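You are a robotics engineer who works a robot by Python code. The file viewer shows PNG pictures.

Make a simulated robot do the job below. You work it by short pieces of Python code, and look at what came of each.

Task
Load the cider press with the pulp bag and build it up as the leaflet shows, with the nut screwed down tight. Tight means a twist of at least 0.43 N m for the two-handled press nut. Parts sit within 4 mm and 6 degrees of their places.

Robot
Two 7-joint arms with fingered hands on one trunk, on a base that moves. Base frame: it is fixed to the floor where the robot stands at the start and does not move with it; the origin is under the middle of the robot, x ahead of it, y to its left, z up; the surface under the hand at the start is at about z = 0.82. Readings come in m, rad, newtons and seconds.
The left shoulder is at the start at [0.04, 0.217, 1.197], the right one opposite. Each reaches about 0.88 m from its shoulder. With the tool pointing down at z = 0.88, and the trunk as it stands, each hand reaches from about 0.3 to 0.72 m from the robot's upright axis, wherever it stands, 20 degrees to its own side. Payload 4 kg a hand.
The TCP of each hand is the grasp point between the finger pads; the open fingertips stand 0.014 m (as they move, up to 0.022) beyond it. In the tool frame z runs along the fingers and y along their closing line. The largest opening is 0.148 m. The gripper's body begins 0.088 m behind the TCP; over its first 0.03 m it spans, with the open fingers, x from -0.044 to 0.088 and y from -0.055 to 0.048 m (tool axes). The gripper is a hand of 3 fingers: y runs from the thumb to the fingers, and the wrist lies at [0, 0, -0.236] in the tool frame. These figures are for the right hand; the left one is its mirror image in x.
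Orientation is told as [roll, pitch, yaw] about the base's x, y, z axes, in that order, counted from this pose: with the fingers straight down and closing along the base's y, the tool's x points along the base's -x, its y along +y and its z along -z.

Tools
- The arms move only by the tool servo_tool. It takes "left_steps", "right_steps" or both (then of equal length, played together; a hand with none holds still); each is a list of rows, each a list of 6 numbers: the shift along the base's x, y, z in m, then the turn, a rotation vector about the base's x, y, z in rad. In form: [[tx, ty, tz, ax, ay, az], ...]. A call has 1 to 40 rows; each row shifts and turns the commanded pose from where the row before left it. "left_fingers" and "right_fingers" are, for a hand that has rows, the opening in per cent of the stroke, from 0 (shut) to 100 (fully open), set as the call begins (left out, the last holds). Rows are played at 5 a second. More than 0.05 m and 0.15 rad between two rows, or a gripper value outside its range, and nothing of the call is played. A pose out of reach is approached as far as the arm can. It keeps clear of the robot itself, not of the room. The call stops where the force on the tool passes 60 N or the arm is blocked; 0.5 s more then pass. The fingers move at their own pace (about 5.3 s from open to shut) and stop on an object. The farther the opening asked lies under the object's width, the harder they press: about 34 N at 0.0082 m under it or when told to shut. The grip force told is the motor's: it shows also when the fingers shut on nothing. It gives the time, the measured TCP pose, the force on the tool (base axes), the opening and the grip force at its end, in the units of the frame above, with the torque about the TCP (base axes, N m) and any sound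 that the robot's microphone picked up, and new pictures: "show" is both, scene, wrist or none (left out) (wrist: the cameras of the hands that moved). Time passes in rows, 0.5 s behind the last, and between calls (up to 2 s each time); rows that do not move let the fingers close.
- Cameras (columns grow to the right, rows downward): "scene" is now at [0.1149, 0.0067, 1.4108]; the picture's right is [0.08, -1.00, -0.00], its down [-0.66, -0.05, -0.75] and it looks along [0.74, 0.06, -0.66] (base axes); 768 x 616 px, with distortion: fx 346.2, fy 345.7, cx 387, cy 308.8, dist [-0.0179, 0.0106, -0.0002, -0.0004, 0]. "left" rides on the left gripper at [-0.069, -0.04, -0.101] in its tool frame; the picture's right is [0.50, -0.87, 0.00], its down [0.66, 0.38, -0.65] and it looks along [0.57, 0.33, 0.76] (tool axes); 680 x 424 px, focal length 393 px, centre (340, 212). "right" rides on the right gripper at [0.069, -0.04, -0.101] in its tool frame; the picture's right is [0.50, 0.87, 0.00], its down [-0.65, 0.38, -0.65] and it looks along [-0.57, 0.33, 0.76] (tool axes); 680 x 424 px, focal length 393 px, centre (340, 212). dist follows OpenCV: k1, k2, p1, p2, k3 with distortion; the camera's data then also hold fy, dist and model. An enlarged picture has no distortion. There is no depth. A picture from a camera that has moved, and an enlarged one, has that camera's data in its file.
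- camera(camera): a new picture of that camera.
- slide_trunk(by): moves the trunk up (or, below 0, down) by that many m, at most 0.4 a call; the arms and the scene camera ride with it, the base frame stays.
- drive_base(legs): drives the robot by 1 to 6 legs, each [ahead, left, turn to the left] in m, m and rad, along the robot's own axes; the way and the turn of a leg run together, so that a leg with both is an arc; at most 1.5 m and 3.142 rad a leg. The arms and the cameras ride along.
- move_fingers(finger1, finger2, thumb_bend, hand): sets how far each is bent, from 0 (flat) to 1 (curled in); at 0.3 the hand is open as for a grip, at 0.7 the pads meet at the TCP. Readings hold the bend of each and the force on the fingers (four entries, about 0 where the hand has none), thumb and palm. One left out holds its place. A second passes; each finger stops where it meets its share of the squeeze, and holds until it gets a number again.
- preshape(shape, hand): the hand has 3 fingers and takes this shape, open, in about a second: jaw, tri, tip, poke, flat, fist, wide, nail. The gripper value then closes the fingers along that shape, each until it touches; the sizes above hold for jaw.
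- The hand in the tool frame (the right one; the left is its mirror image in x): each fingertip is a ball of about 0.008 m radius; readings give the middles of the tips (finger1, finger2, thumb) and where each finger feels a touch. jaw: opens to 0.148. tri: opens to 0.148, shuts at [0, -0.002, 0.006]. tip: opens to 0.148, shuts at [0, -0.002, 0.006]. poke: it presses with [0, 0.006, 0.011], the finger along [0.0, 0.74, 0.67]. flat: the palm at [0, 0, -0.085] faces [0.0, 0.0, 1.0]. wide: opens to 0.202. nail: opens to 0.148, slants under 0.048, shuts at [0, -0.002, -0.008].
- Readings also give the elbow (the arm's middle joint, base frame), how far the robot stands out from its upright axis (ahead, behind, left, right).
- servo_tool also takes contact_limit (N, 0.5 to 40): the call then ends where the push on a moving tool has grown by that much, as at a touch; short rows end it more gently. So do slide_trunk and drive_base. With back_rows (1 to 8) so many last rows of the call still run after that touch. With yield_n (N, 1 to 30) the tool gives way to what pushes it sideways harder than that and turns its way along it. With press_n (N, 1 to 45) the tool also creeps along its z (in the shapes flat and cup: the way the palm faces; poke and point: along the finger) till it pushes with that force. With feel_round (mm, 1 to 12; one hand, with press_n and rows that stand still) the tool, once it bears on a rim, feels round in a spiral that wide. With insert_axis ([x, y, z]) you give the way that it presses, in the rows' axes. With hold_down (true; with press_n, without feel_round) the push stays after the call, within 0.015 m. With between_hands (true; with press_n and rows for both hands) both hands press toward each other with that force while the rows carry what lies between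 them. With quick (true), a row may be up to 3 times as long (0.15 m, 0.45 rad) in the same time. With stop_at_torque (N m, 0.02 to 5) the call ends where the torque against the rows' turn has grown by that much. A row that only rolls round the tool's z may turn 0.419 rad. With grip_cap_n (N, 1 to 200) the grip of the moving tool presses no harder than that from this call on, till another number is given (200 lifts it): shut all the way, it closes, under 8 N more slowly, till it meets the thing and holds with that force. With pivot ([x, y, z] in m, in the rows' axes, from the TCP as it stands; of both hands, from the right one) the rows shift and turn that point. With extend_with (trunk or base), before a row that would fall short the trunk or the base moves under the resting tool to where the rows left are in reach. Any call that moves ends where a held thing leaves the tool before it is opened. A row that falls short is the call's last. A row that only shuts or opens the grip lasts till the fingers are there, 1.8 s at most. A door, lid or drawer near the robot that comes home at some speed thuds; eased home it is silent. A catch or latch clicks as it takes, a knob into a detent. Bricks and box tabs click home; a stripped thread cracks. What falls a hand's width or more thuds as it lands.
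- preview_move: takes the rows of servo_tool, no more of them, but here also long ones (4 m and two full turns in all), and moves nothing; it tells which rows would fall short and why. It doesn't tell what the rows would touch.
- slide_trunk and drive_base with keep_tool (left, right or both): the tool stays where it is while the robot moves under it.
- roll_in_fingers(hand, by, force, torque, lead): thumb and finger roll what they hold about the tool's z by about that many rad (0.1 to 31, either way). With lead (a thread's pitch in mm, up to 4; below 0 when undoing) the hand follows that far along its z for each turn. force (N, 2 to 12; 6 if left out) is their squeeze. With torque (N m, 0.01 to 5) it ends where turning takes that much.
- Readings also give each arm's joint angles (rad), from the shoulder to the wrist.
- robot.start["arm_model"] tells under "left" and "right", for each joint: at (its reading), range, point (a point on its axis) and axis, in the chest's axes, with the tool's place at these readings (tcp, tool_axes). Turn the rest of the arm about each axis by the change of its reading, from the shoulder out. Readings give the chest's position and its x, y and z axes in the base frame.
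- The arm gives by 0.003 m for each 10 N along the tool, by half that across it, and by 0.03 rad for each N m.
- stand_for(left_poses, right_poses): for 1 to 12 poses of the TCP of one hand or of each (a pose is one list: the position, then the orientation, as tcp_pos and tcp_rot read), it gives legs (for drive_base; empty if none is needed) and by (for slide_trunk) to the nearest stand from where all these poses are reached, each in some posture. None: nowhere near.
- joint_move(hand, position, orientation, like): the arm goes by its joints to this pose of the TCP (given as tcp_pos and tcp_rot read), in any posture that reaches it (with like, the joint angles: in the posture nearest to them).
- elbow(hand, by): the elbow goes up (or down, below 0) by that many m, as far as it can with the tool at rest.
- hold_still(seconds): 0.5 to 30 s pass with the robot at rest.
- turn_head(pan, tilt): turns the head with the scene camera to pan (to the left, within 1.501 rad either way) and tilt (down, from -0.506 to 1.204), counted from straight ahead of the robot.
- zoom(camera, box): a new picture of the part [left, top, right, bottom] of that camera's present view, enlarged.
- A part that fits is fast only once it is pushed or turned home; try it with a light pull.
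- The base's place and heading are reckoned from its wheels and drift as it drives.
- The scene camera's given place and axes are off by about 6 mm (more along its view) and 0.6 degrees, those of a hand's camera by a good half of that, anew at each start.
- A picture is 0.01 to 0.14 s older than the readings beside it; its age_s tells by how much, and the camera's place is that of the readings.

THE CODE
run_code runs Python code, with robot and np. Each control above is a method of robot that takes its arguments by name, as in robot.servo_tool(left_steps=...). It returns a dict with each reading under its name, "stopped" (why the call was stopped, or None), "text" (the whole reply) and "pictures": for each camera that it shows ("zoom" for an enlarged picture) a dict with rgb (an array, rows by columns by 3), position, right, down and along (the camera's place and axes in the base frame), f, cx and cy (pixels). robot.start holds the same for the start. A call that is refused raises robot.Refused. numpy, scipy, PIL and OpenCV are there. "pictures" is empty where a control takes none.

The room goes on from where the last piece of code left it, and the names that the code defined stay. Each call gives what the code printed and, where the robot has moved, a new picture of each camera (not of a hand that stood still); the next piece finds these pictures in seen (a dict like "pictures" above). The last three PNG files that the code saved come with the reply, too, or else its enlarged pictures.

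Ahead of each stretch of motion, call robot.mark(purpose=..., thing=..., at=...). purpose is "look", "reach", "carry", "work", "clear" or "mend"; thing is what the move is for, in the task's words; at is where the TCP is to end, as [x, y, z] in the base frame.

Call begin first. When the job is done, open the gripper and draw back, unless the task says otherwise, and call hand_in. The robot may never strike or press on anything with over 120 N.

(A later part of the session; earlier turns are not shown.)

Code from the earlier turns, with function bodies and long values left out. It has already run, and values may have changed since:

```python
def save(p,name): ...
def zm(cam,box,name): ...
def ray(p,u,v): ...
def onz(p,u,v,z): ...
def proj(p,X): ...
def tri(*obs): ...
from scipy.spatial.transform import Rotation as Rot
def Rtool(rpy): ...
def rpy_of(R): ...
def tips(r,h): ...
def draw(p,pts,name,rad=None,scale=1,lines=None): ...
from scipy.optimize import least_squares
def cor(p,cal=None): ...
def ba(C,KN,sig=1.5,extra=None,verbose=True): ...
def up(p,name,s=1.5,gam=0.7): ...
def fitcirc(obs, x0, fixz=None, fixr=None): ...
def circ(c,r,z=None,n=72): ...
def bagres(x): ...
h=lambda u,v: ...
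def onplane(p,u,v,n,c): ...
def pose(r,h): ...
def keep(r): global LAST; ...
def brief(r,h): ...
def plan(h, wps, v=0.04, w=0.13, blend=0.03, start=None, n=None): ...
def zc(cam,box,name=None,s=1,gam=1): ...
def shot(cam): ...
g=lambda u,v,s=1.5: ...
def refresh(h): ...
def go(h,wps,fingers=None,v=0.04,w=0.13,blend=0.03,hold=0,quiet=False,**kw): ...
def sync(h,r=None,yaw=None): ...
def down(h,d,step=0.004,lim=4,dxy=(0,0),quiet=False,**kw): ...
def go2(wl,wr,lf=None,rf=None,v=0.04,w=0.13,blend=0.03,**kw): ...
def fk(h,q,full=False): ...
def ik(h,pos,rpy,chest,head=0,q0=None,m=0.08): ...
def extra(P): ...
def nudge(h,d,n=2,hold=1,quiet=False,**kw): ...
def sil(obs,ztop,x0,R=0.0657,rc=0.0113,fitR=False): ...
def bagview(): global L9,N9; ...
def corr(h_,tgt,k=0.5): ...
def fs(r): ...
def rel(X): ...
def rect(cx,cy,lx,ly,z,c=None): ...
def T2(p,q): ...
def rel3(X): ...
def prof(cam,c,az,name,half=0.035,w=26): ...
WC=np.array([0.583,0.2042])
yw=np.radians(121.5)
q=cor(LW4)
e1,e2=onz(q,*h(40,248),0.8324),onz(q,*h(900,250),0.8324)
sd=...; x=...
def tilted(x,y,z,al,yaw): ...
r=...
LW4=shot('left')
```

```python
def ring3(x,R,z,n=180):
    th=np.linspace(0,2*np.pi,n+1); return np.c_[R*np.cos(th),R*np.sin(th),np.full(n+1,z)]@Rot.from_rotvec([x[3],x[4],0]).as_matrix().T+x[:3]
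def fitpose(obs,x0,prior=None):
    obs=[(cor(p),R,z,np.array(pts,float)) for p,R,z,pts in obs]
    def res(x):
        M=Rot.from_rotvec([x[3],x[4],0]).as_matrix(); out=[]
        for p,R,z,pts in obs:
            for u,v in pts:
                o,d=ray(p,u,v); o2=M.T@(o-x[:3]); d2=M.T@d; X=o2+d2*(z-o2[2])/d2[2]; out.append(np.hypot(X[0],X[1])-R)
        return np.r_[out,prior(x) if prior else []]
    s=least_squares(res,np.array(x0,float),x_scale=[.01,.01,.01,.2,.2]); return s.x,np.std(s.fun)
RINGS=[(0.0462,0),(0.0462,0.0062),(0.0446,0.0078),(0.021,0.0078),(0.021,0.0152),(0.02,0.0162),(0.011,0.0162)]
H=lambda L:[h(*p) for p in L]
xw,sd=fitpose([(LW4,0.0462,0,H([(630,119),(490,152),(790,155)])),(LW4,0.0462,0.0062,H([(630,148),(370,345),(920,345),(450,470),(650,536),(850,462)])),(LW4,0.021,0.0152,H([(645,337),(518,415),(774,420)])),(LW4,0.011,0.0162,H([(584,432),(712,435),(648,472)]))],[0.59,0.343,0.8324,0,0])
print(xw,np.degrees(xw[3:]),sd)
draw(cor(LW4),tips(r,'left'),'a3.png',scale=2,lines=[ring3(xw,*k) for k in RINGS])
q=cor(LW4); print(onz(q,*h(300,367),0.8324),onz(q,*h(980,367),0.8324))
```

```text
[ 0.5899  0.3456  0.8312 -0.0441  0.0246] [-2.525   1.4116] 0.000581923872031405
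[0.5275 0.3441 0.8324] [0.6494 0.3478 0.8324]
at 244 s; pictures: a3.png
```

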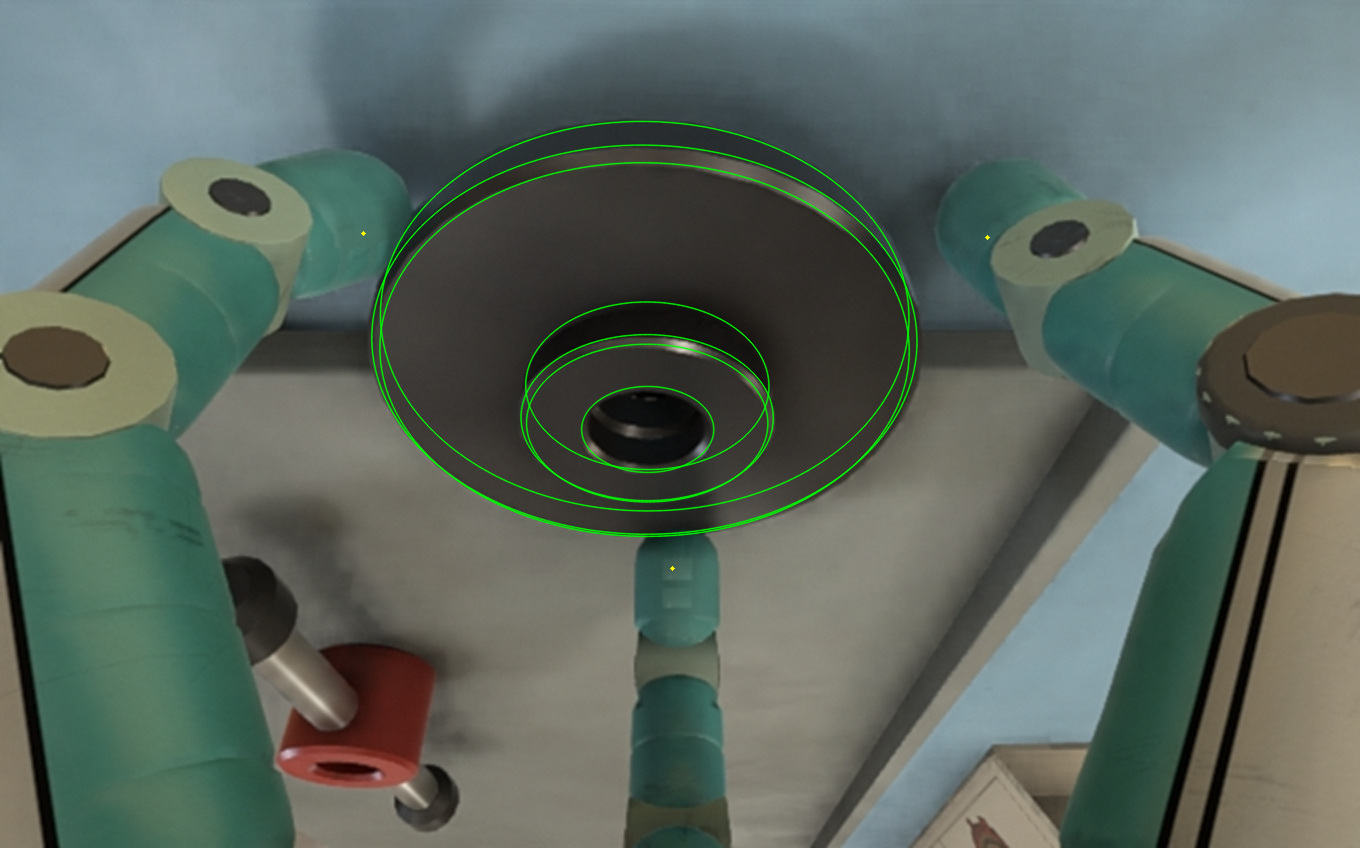

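```python
r=go('left',[tilted(0.594,0.353,0.8412,9,yw)],v=0.003,w=0.03,blend=0.001,quiet=True); print(r['left_tcp_pos'],r['left_finger forces'])
r=nudge('left',[-0.002,0,0],n=2,hold=0,left_fingers=47)
print(tips(r,'left'))
LW4=shot('left'); up(LW4,'a3.png',2,0.8)
B1=zc('scene',[0,350,130,450],'b1.png',1.5,0.7)
B2=zc('right',[440,350,560,424],'b2.png',2,0.7)
```

```text
[0.5939, 0.3522, 0.8429] [0.6, 2.6, 0.0, 0.0, 0.0, 0.0]
t 246.1 stopped None
  tcp_pos [0.5932, 0.3516, 0.8422]
  tcp_rot [0.079, 0.142, 2.128]
  ft_force [1.4, -0.8, 1.2]
  moment [-0.09, 0.01, 0.03]
  opening 0.095
  gripper_force 0.0
  bend [0.45, 0.44, 0.44]
  finger forces [0.0, 2.2, 0.0, 0.0, 0.0, 0.0]
  fingertips [[-0.0475, 0.0276, 0.0062], [0.0479, 0.0269, 0.0061], [0.0002, -0.0554, 0.0064]]
  joint angles [1.318, 1.328, -1.688, 1.004, -1.681, 1.482, -0.058]
  elbow [0.3296, 0.3269, 1.1661]
  | left joints allow a turn about the tool's z of: [2.967, -2.967] | left_touch: [-, [0.0434, 0.0245, 0.0101], -]
[[0.5449 0.3762 0.8315]
 [0.5954 0.2964 0.8451]
 [0.6406 0.3791 0.8316]]
at 246 s; pictures: scene, left, a3.png, b1.png, b2.png
```

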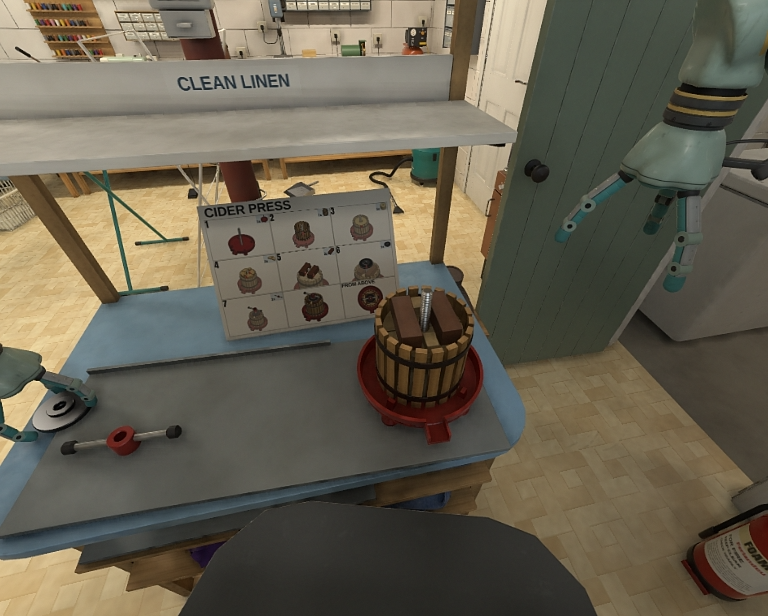

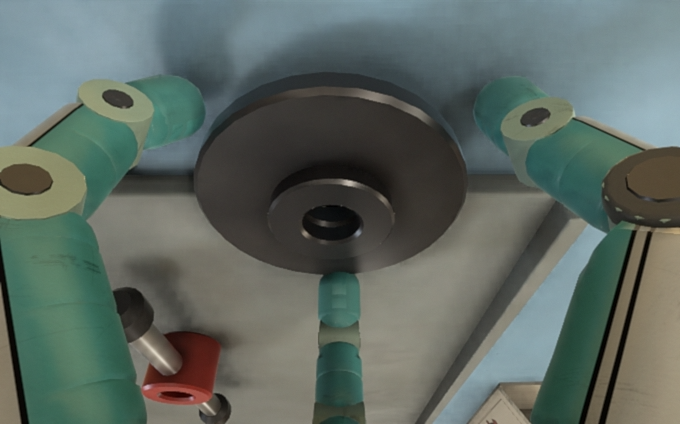

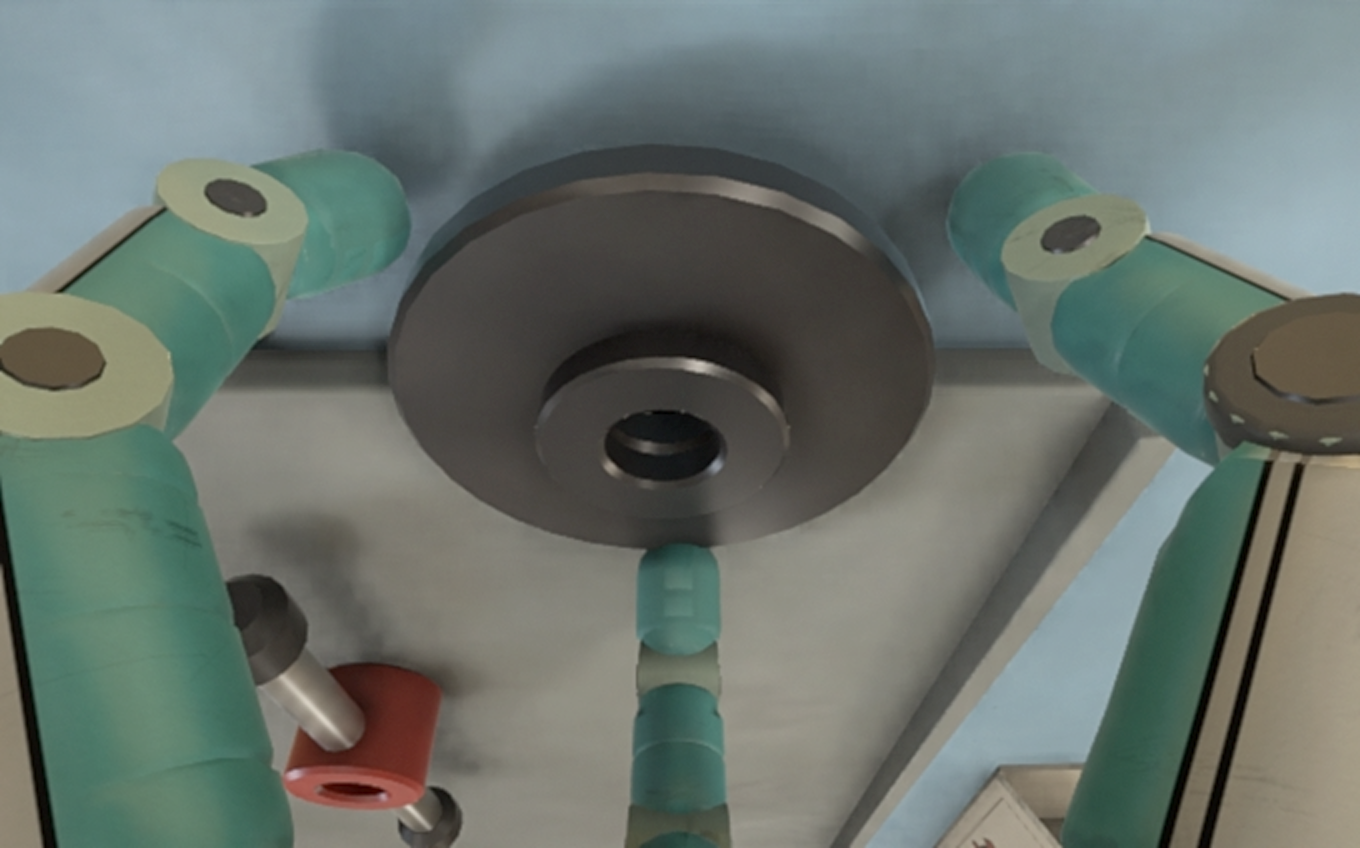

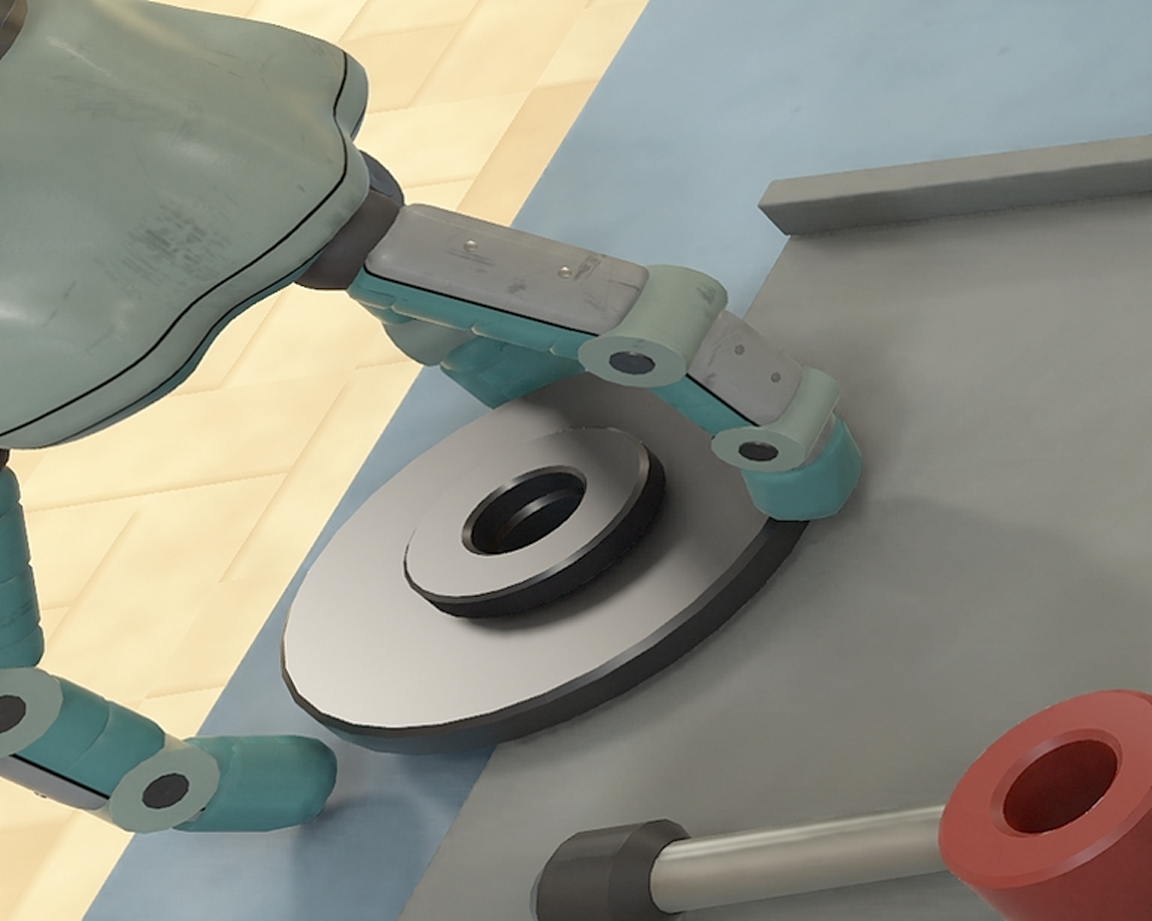

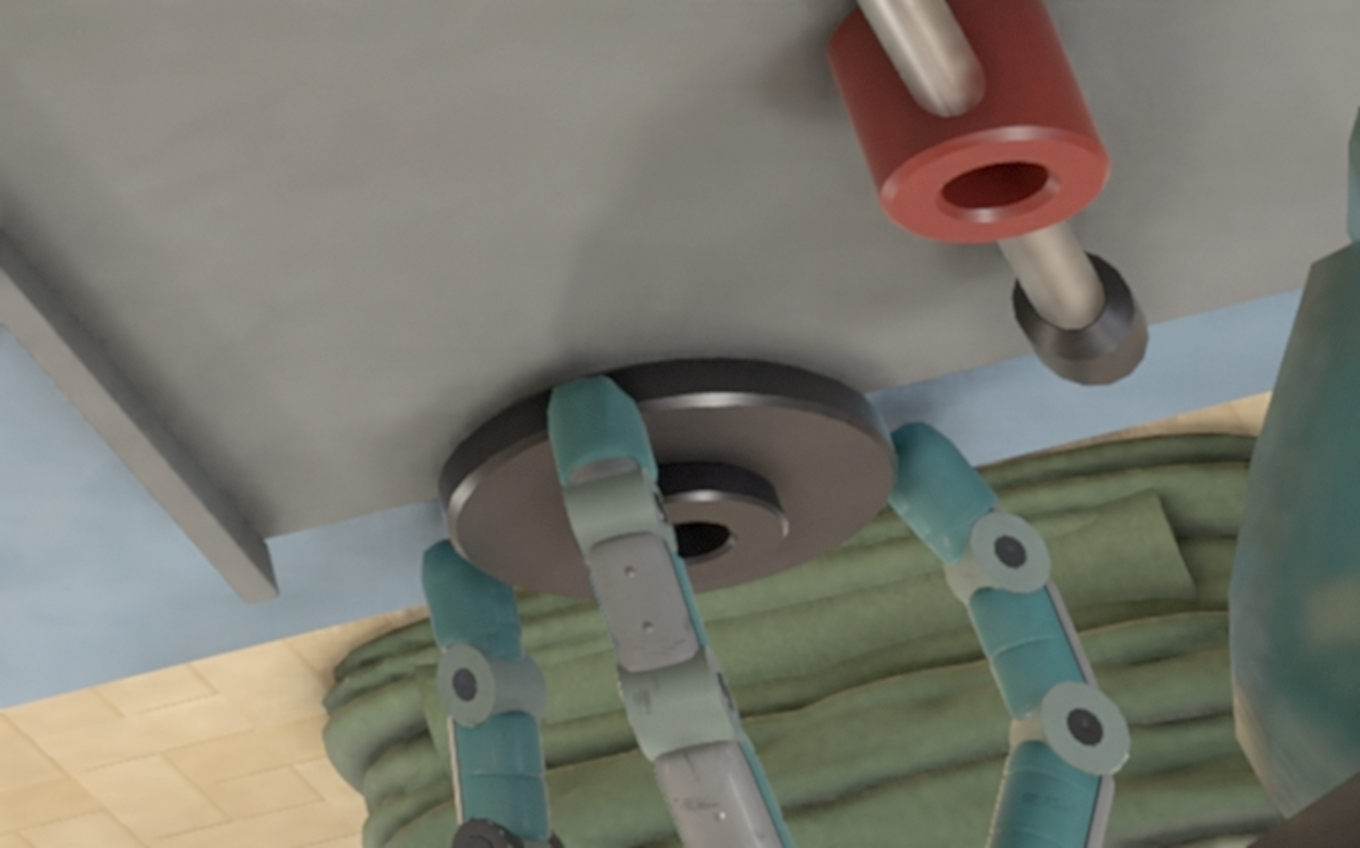

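```python
xw,sd=fitpose([(LW4,0.0462,0,H([(655,144),(510,175),(810,180)])),(LW4,0.0462,0.0062,H([(655,173),(389,365),(935,360),(655,549)])),(LW4,0.021,0.0152,H([(662,357),(537,435),(790,435)])),(LW4,0.011,0.0162,H([(601,450),(728,450),(665,490)]))],[0.59,0.343,0.8324,0,0],prior=lambda x:[x[3],x[4]])
print(xw,sd); q=cor(LW4); e1,e2=onz(q,*h(320,388),xw[2]),onz(q,*h(1000,386),xw[2]); print(e1,e2,'d',xw[1]-np.interp(xw[0],[e1[0],e2[0]],[e1[1],e2[1]]))
q=cor(B1); c=onz(q,*g(524,511),0.8486); e1,e2=onz(q,*g(480,775),0.8324),onz(q,*g(770,268),0.8324); print(c,e1,e2,'d',c[1]-np.interp(c[0],[e1[0],e2[0]],[e1[1],e2[1]]))
```

```text
[ 0.5906  0.3457  0.8342 -0.0001  0.    ] 0.0004056899591583624
[0.5286 0.3425 0.8342] [0.651  0.3462 0.8342] d 0.0013700549935943274
[0.5924 0.3484 0.8486] [0.5404 0.3394 0.8324] [0.6662 0.3434 0.8324] d 0.007284579648427381
at 246 s; pictures: none, as the robot has not moved
```

```python
r=go('left',[tilted(0.591,0.3555,0.8395,7,yw),tilted(0.591,0.3555,0.8395,7.2,yw)],v=0.001,w=0.012,blend=0.0003,quiet=True); print(r['left_tcp_pos'],r['left_finger forces'],r['left_ft_force'])
r=go('left',[tilted(0.591,0.349,0.8408,9,yw)],v=0.003,w=0.02,blend=0.001)
print(tips(r,'left'))
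LW4=shot('left'); up(LW4,'a3.png',2,0.8)
B1=zc('scene',[0,350,130,450],'b1.png',1.5,0.7)
B2=zc('right',[440,350,560,424],'b2.png',2,0.7)
```

```text
[0.5926, 0.3548, 0.8423] [0.0, 4.4, 0.0, 0.0, 0.0, 0.0] [0.7, -2.7, 3.2]
t 249.2 stopped None
  tcp_pos [0.5913, 0.3494, 0.8414]
  tcp_rot [0.081, 0.136, 2.121]
  ft_force [0.4, -1.5, 1.4]
  moment [-0.08, -0.01, -0.01]
  opening 0.0934
  gripper_force 0.0
  bend [0.45, 0.46, 0.44]
  finger forces [0.1, 1.9, 0.1, 0.0, 0.0, 0.1]
  fingertips [[-0.0475, 0.0276, 0.0062], [0.0444, 0.0271, 0.0065], [0.0002, -0.0554, 0.0064]]
  joint angles [1.316, 1.332, -1.686, 1.025, -1.691, 1.478, -0.042]
  elbow [0.3265, 0.3275, 1.1668]
  | left joints allow a turn about the tool's z of: [2.967, -2.967] | left_touch: [-, [0.0398, 0.0234, 0.0084], -]
  cmd [0.591  0.349  0.8408 0.0796 0.1356 2.126 ]
[[0.5431 0.3744 0.831 ]
 [0.5911 0.297  0.8432]
 [0.6388 0.3766 0.8307]]
at 249 s; pictures: scene, a3.png, b1.png, b2.png
```

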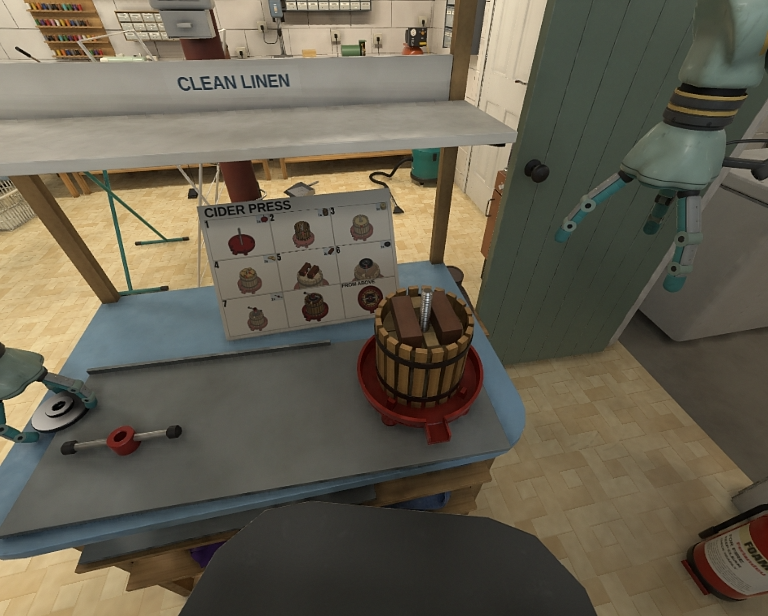

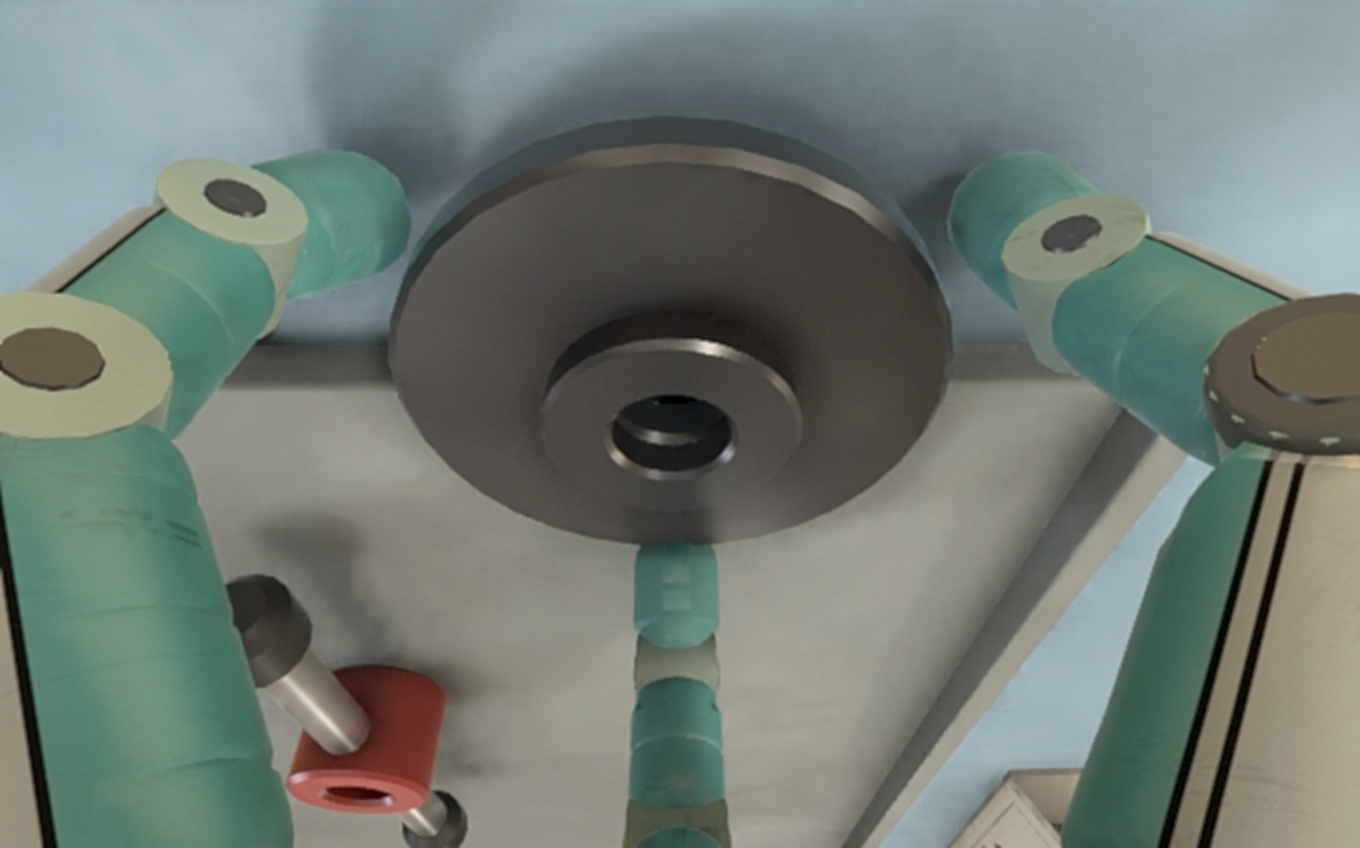

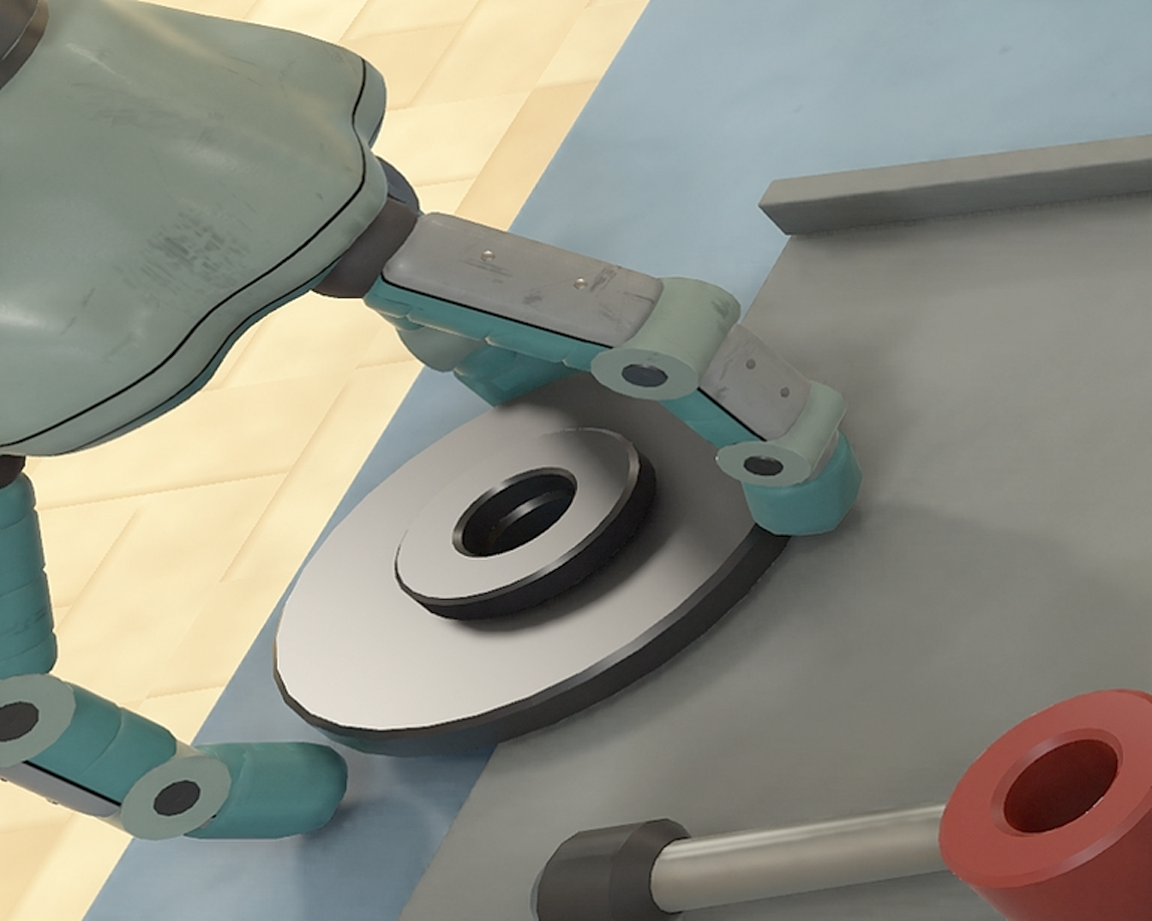

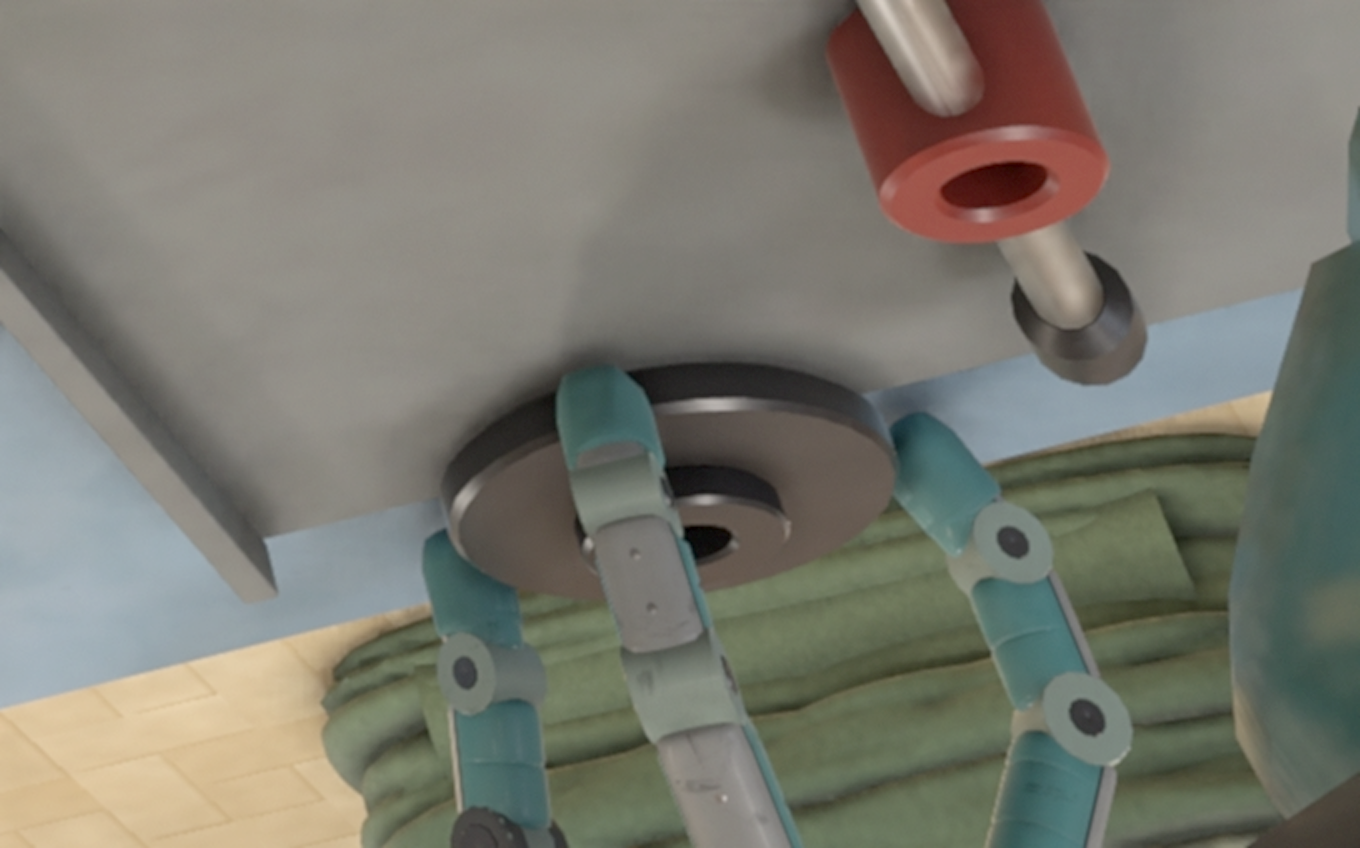

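```python
r=keep(robot.move_fingers(hand='left',finger2=0.42)); brief(r,'left')
print(tips(r,'left'))
LW4=shot('left'); up(LW4,'a3.png',2,0.8)
B1=zc('scene',[0,350,130,450],'b1.png',1.5,0.7)
B2=zc('right',[440,350,560,424],'b2.png',2,0.7)
```

```text
t 250.1 stopped None
  tcp_pos [0.5915, 0.3496, 0.8411]
  tcp_rot [0.079, 0.134, 2.121]
  ft_force [0.9, 0.5, -0.1]
  moment [0.0, -0.02, -0.01]
  opening 0.0812
  gripper_force 0.1
  bend [0.45, 0.42, 0.44]
  finger forces [0.1, 0.0, 0.0, 0.0, 0.0, 0.0]
  fingertips [[-0.0475, 0.0276, 0.0062], [0.0524, 0.0297, 0.0059], [0.0002, -0.0554, 0.0064]]
  joint angles [1.318, 1.332, -1.686, 1.026, -1.693, 1.477, -0.038]
  elbow [0.3265, 0.3275, 1.1668]
  | left_mean force: [0.02, -0.05, 0.05]
[[0.5433 0.3746 0.8308]
 [0.5933 0.2892 0.8446]
 [0.639  0.3768 0.8305]]
at 250 s; pictures: scene, left, a3.png, b1.png, b2.png
```

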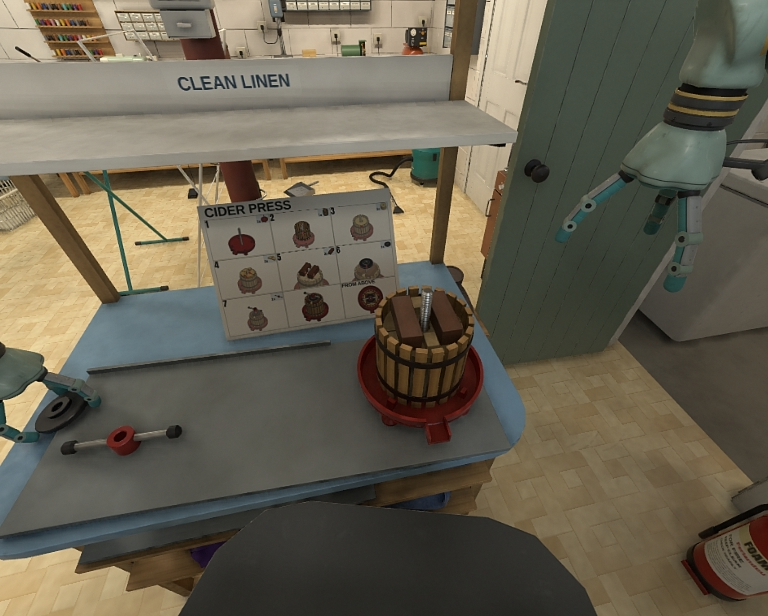

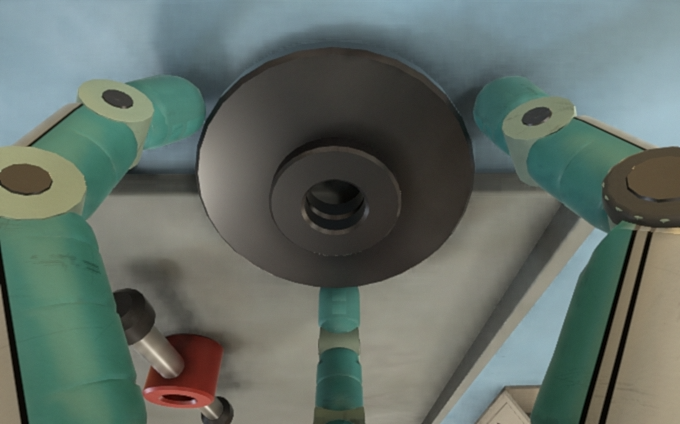

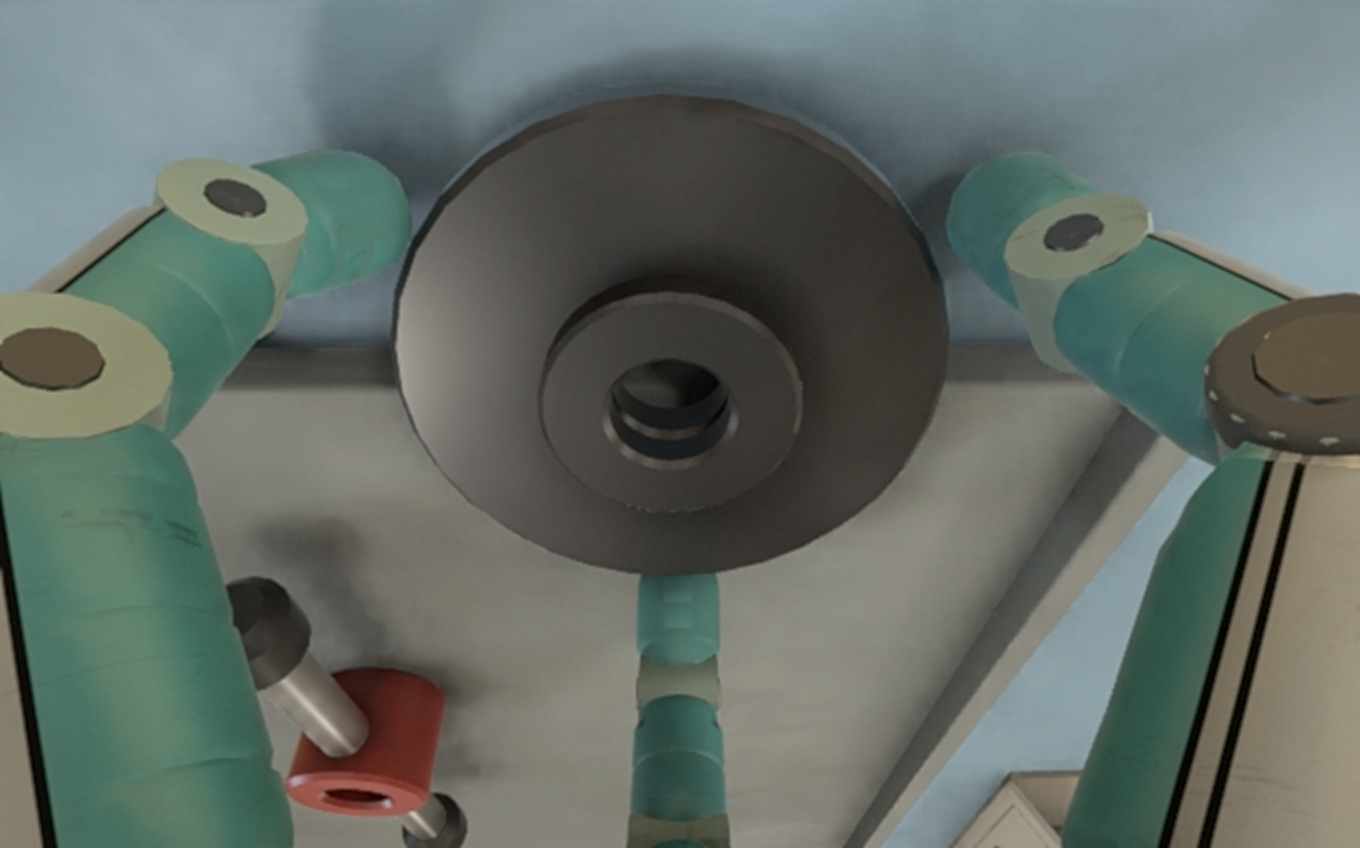

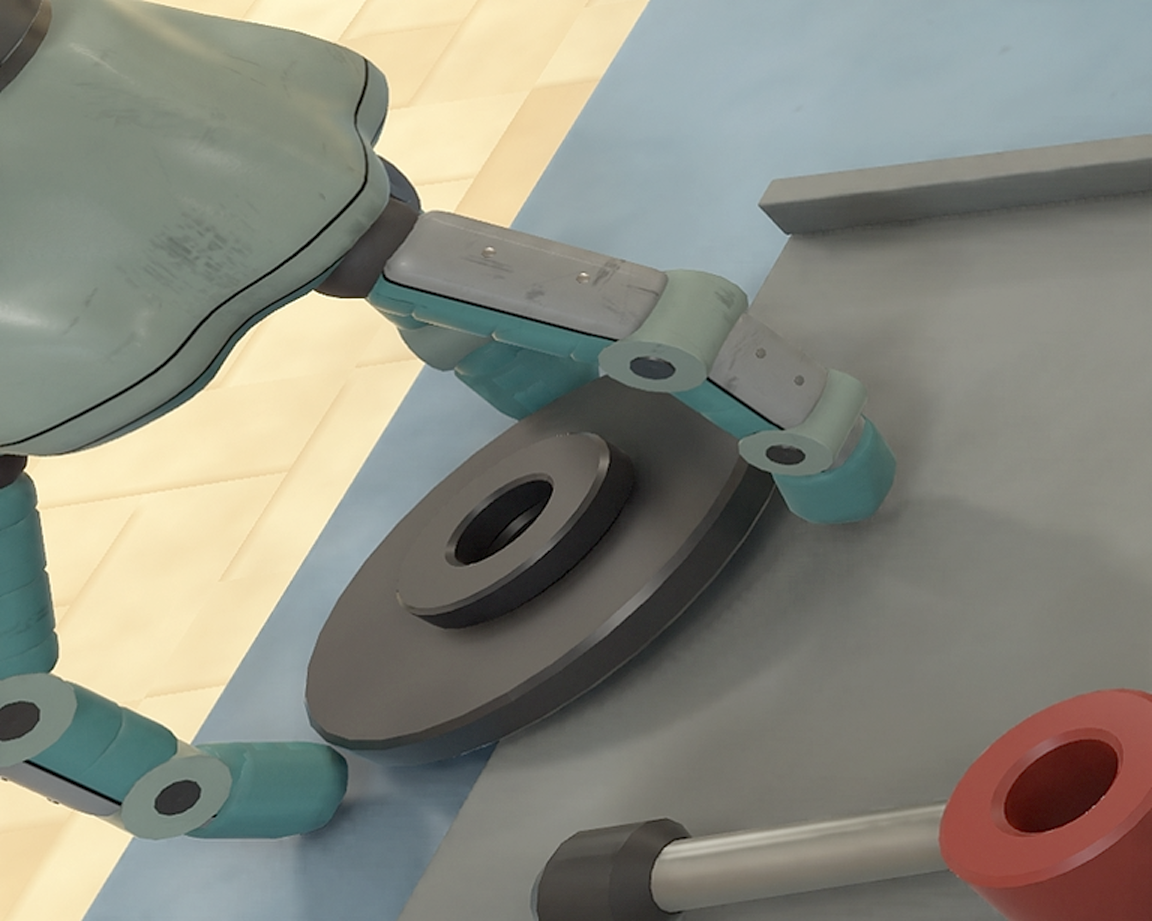

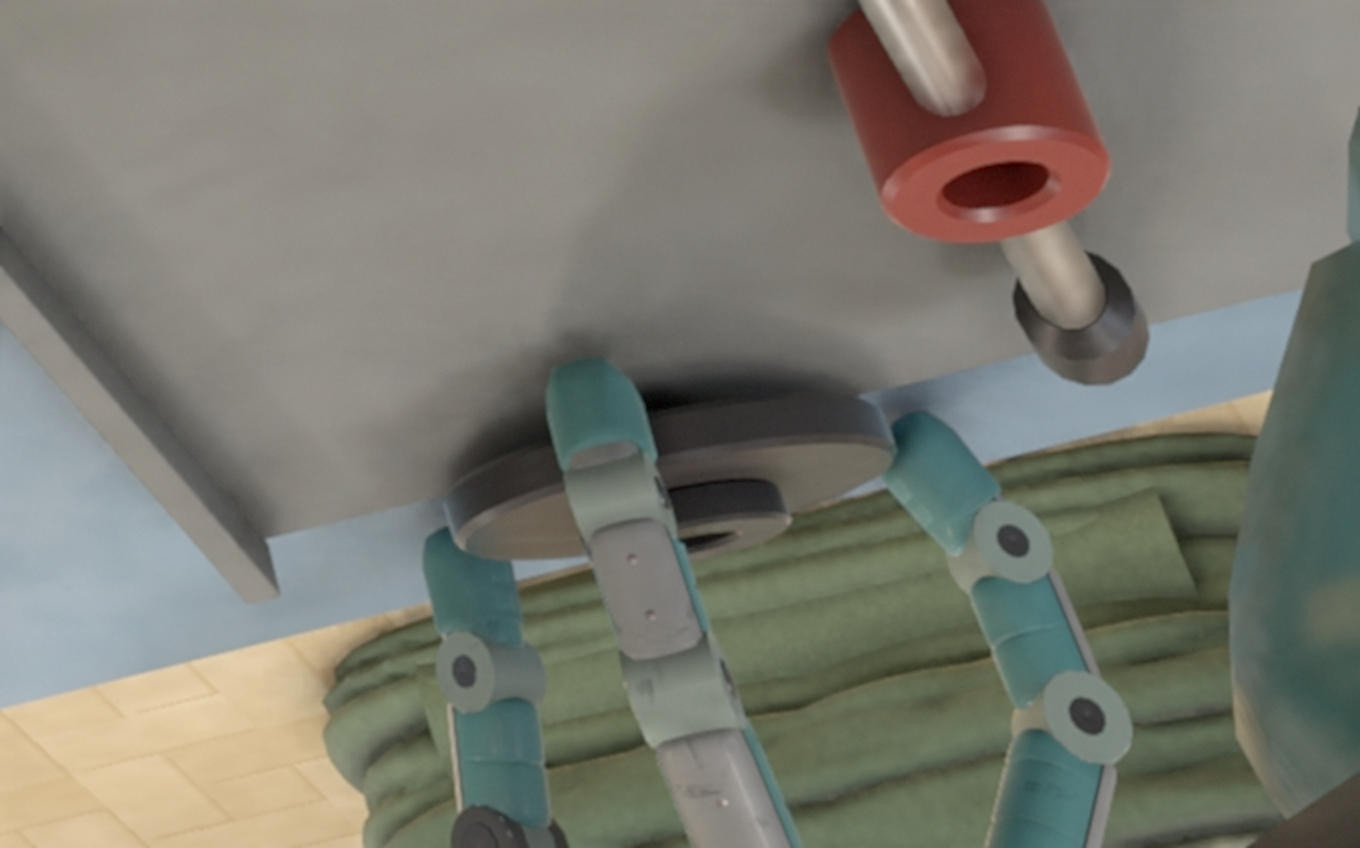

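```python
xw,sd=fitpose([(LW4,0.0462,0.0062,H([(668,96),(394,340),(950,335),(668,574),(470,497),(870,501),(500,135),(850,150)])),(LW4,0.021,0.0152,H([(668,291),(539,400),(803,400)])),(LW4,0.0205,0.0157,H([(670,511)])),(LW4,0.011,0.0162,H([(603,415),(738,415),(670,470)]))],[0.59,0.343,0.8324,-0.2,0])
print(xw,np.degrees(xw[3:]),sd)
def inw(xw,X): return (X-xw[:3])@Rot.from_rotvec([xw[3],xw[4],0]).as_matrix()
t=inw(xw,tips(r,'left')); print(t,np.hypot(t[:,0],t[:,1]))
draw(cor(LW4),tips(r,'left'),'a3.png',scale=2,lines=[ring3(xw,*k) for k in RINGS])
draw(cor(B1),tips(r,'left'),'b1.png',scale=1.5,lines=[ring3(xw,*k) for k in RINGS])
draw(cor(B2),tips(r,'left'),'b2.png',scale=2,lines=[ring3(xw,*k) for k in RINGS])
```

```text
[ 0.592   0.3485  0.8314 -0.2463 -0.0086] [-14.1122  -0.4953] 0.00028660132391020437
[[-0.0487  0.0254  0.0062]
 [ 0.0013 -0.0607 -0.0017]
 [ 0.047   0.0277  0.0056]] [0.0549 0.0607 0.0546]
at 250 s; pictures: a3.png, b1.png, b2.png
```

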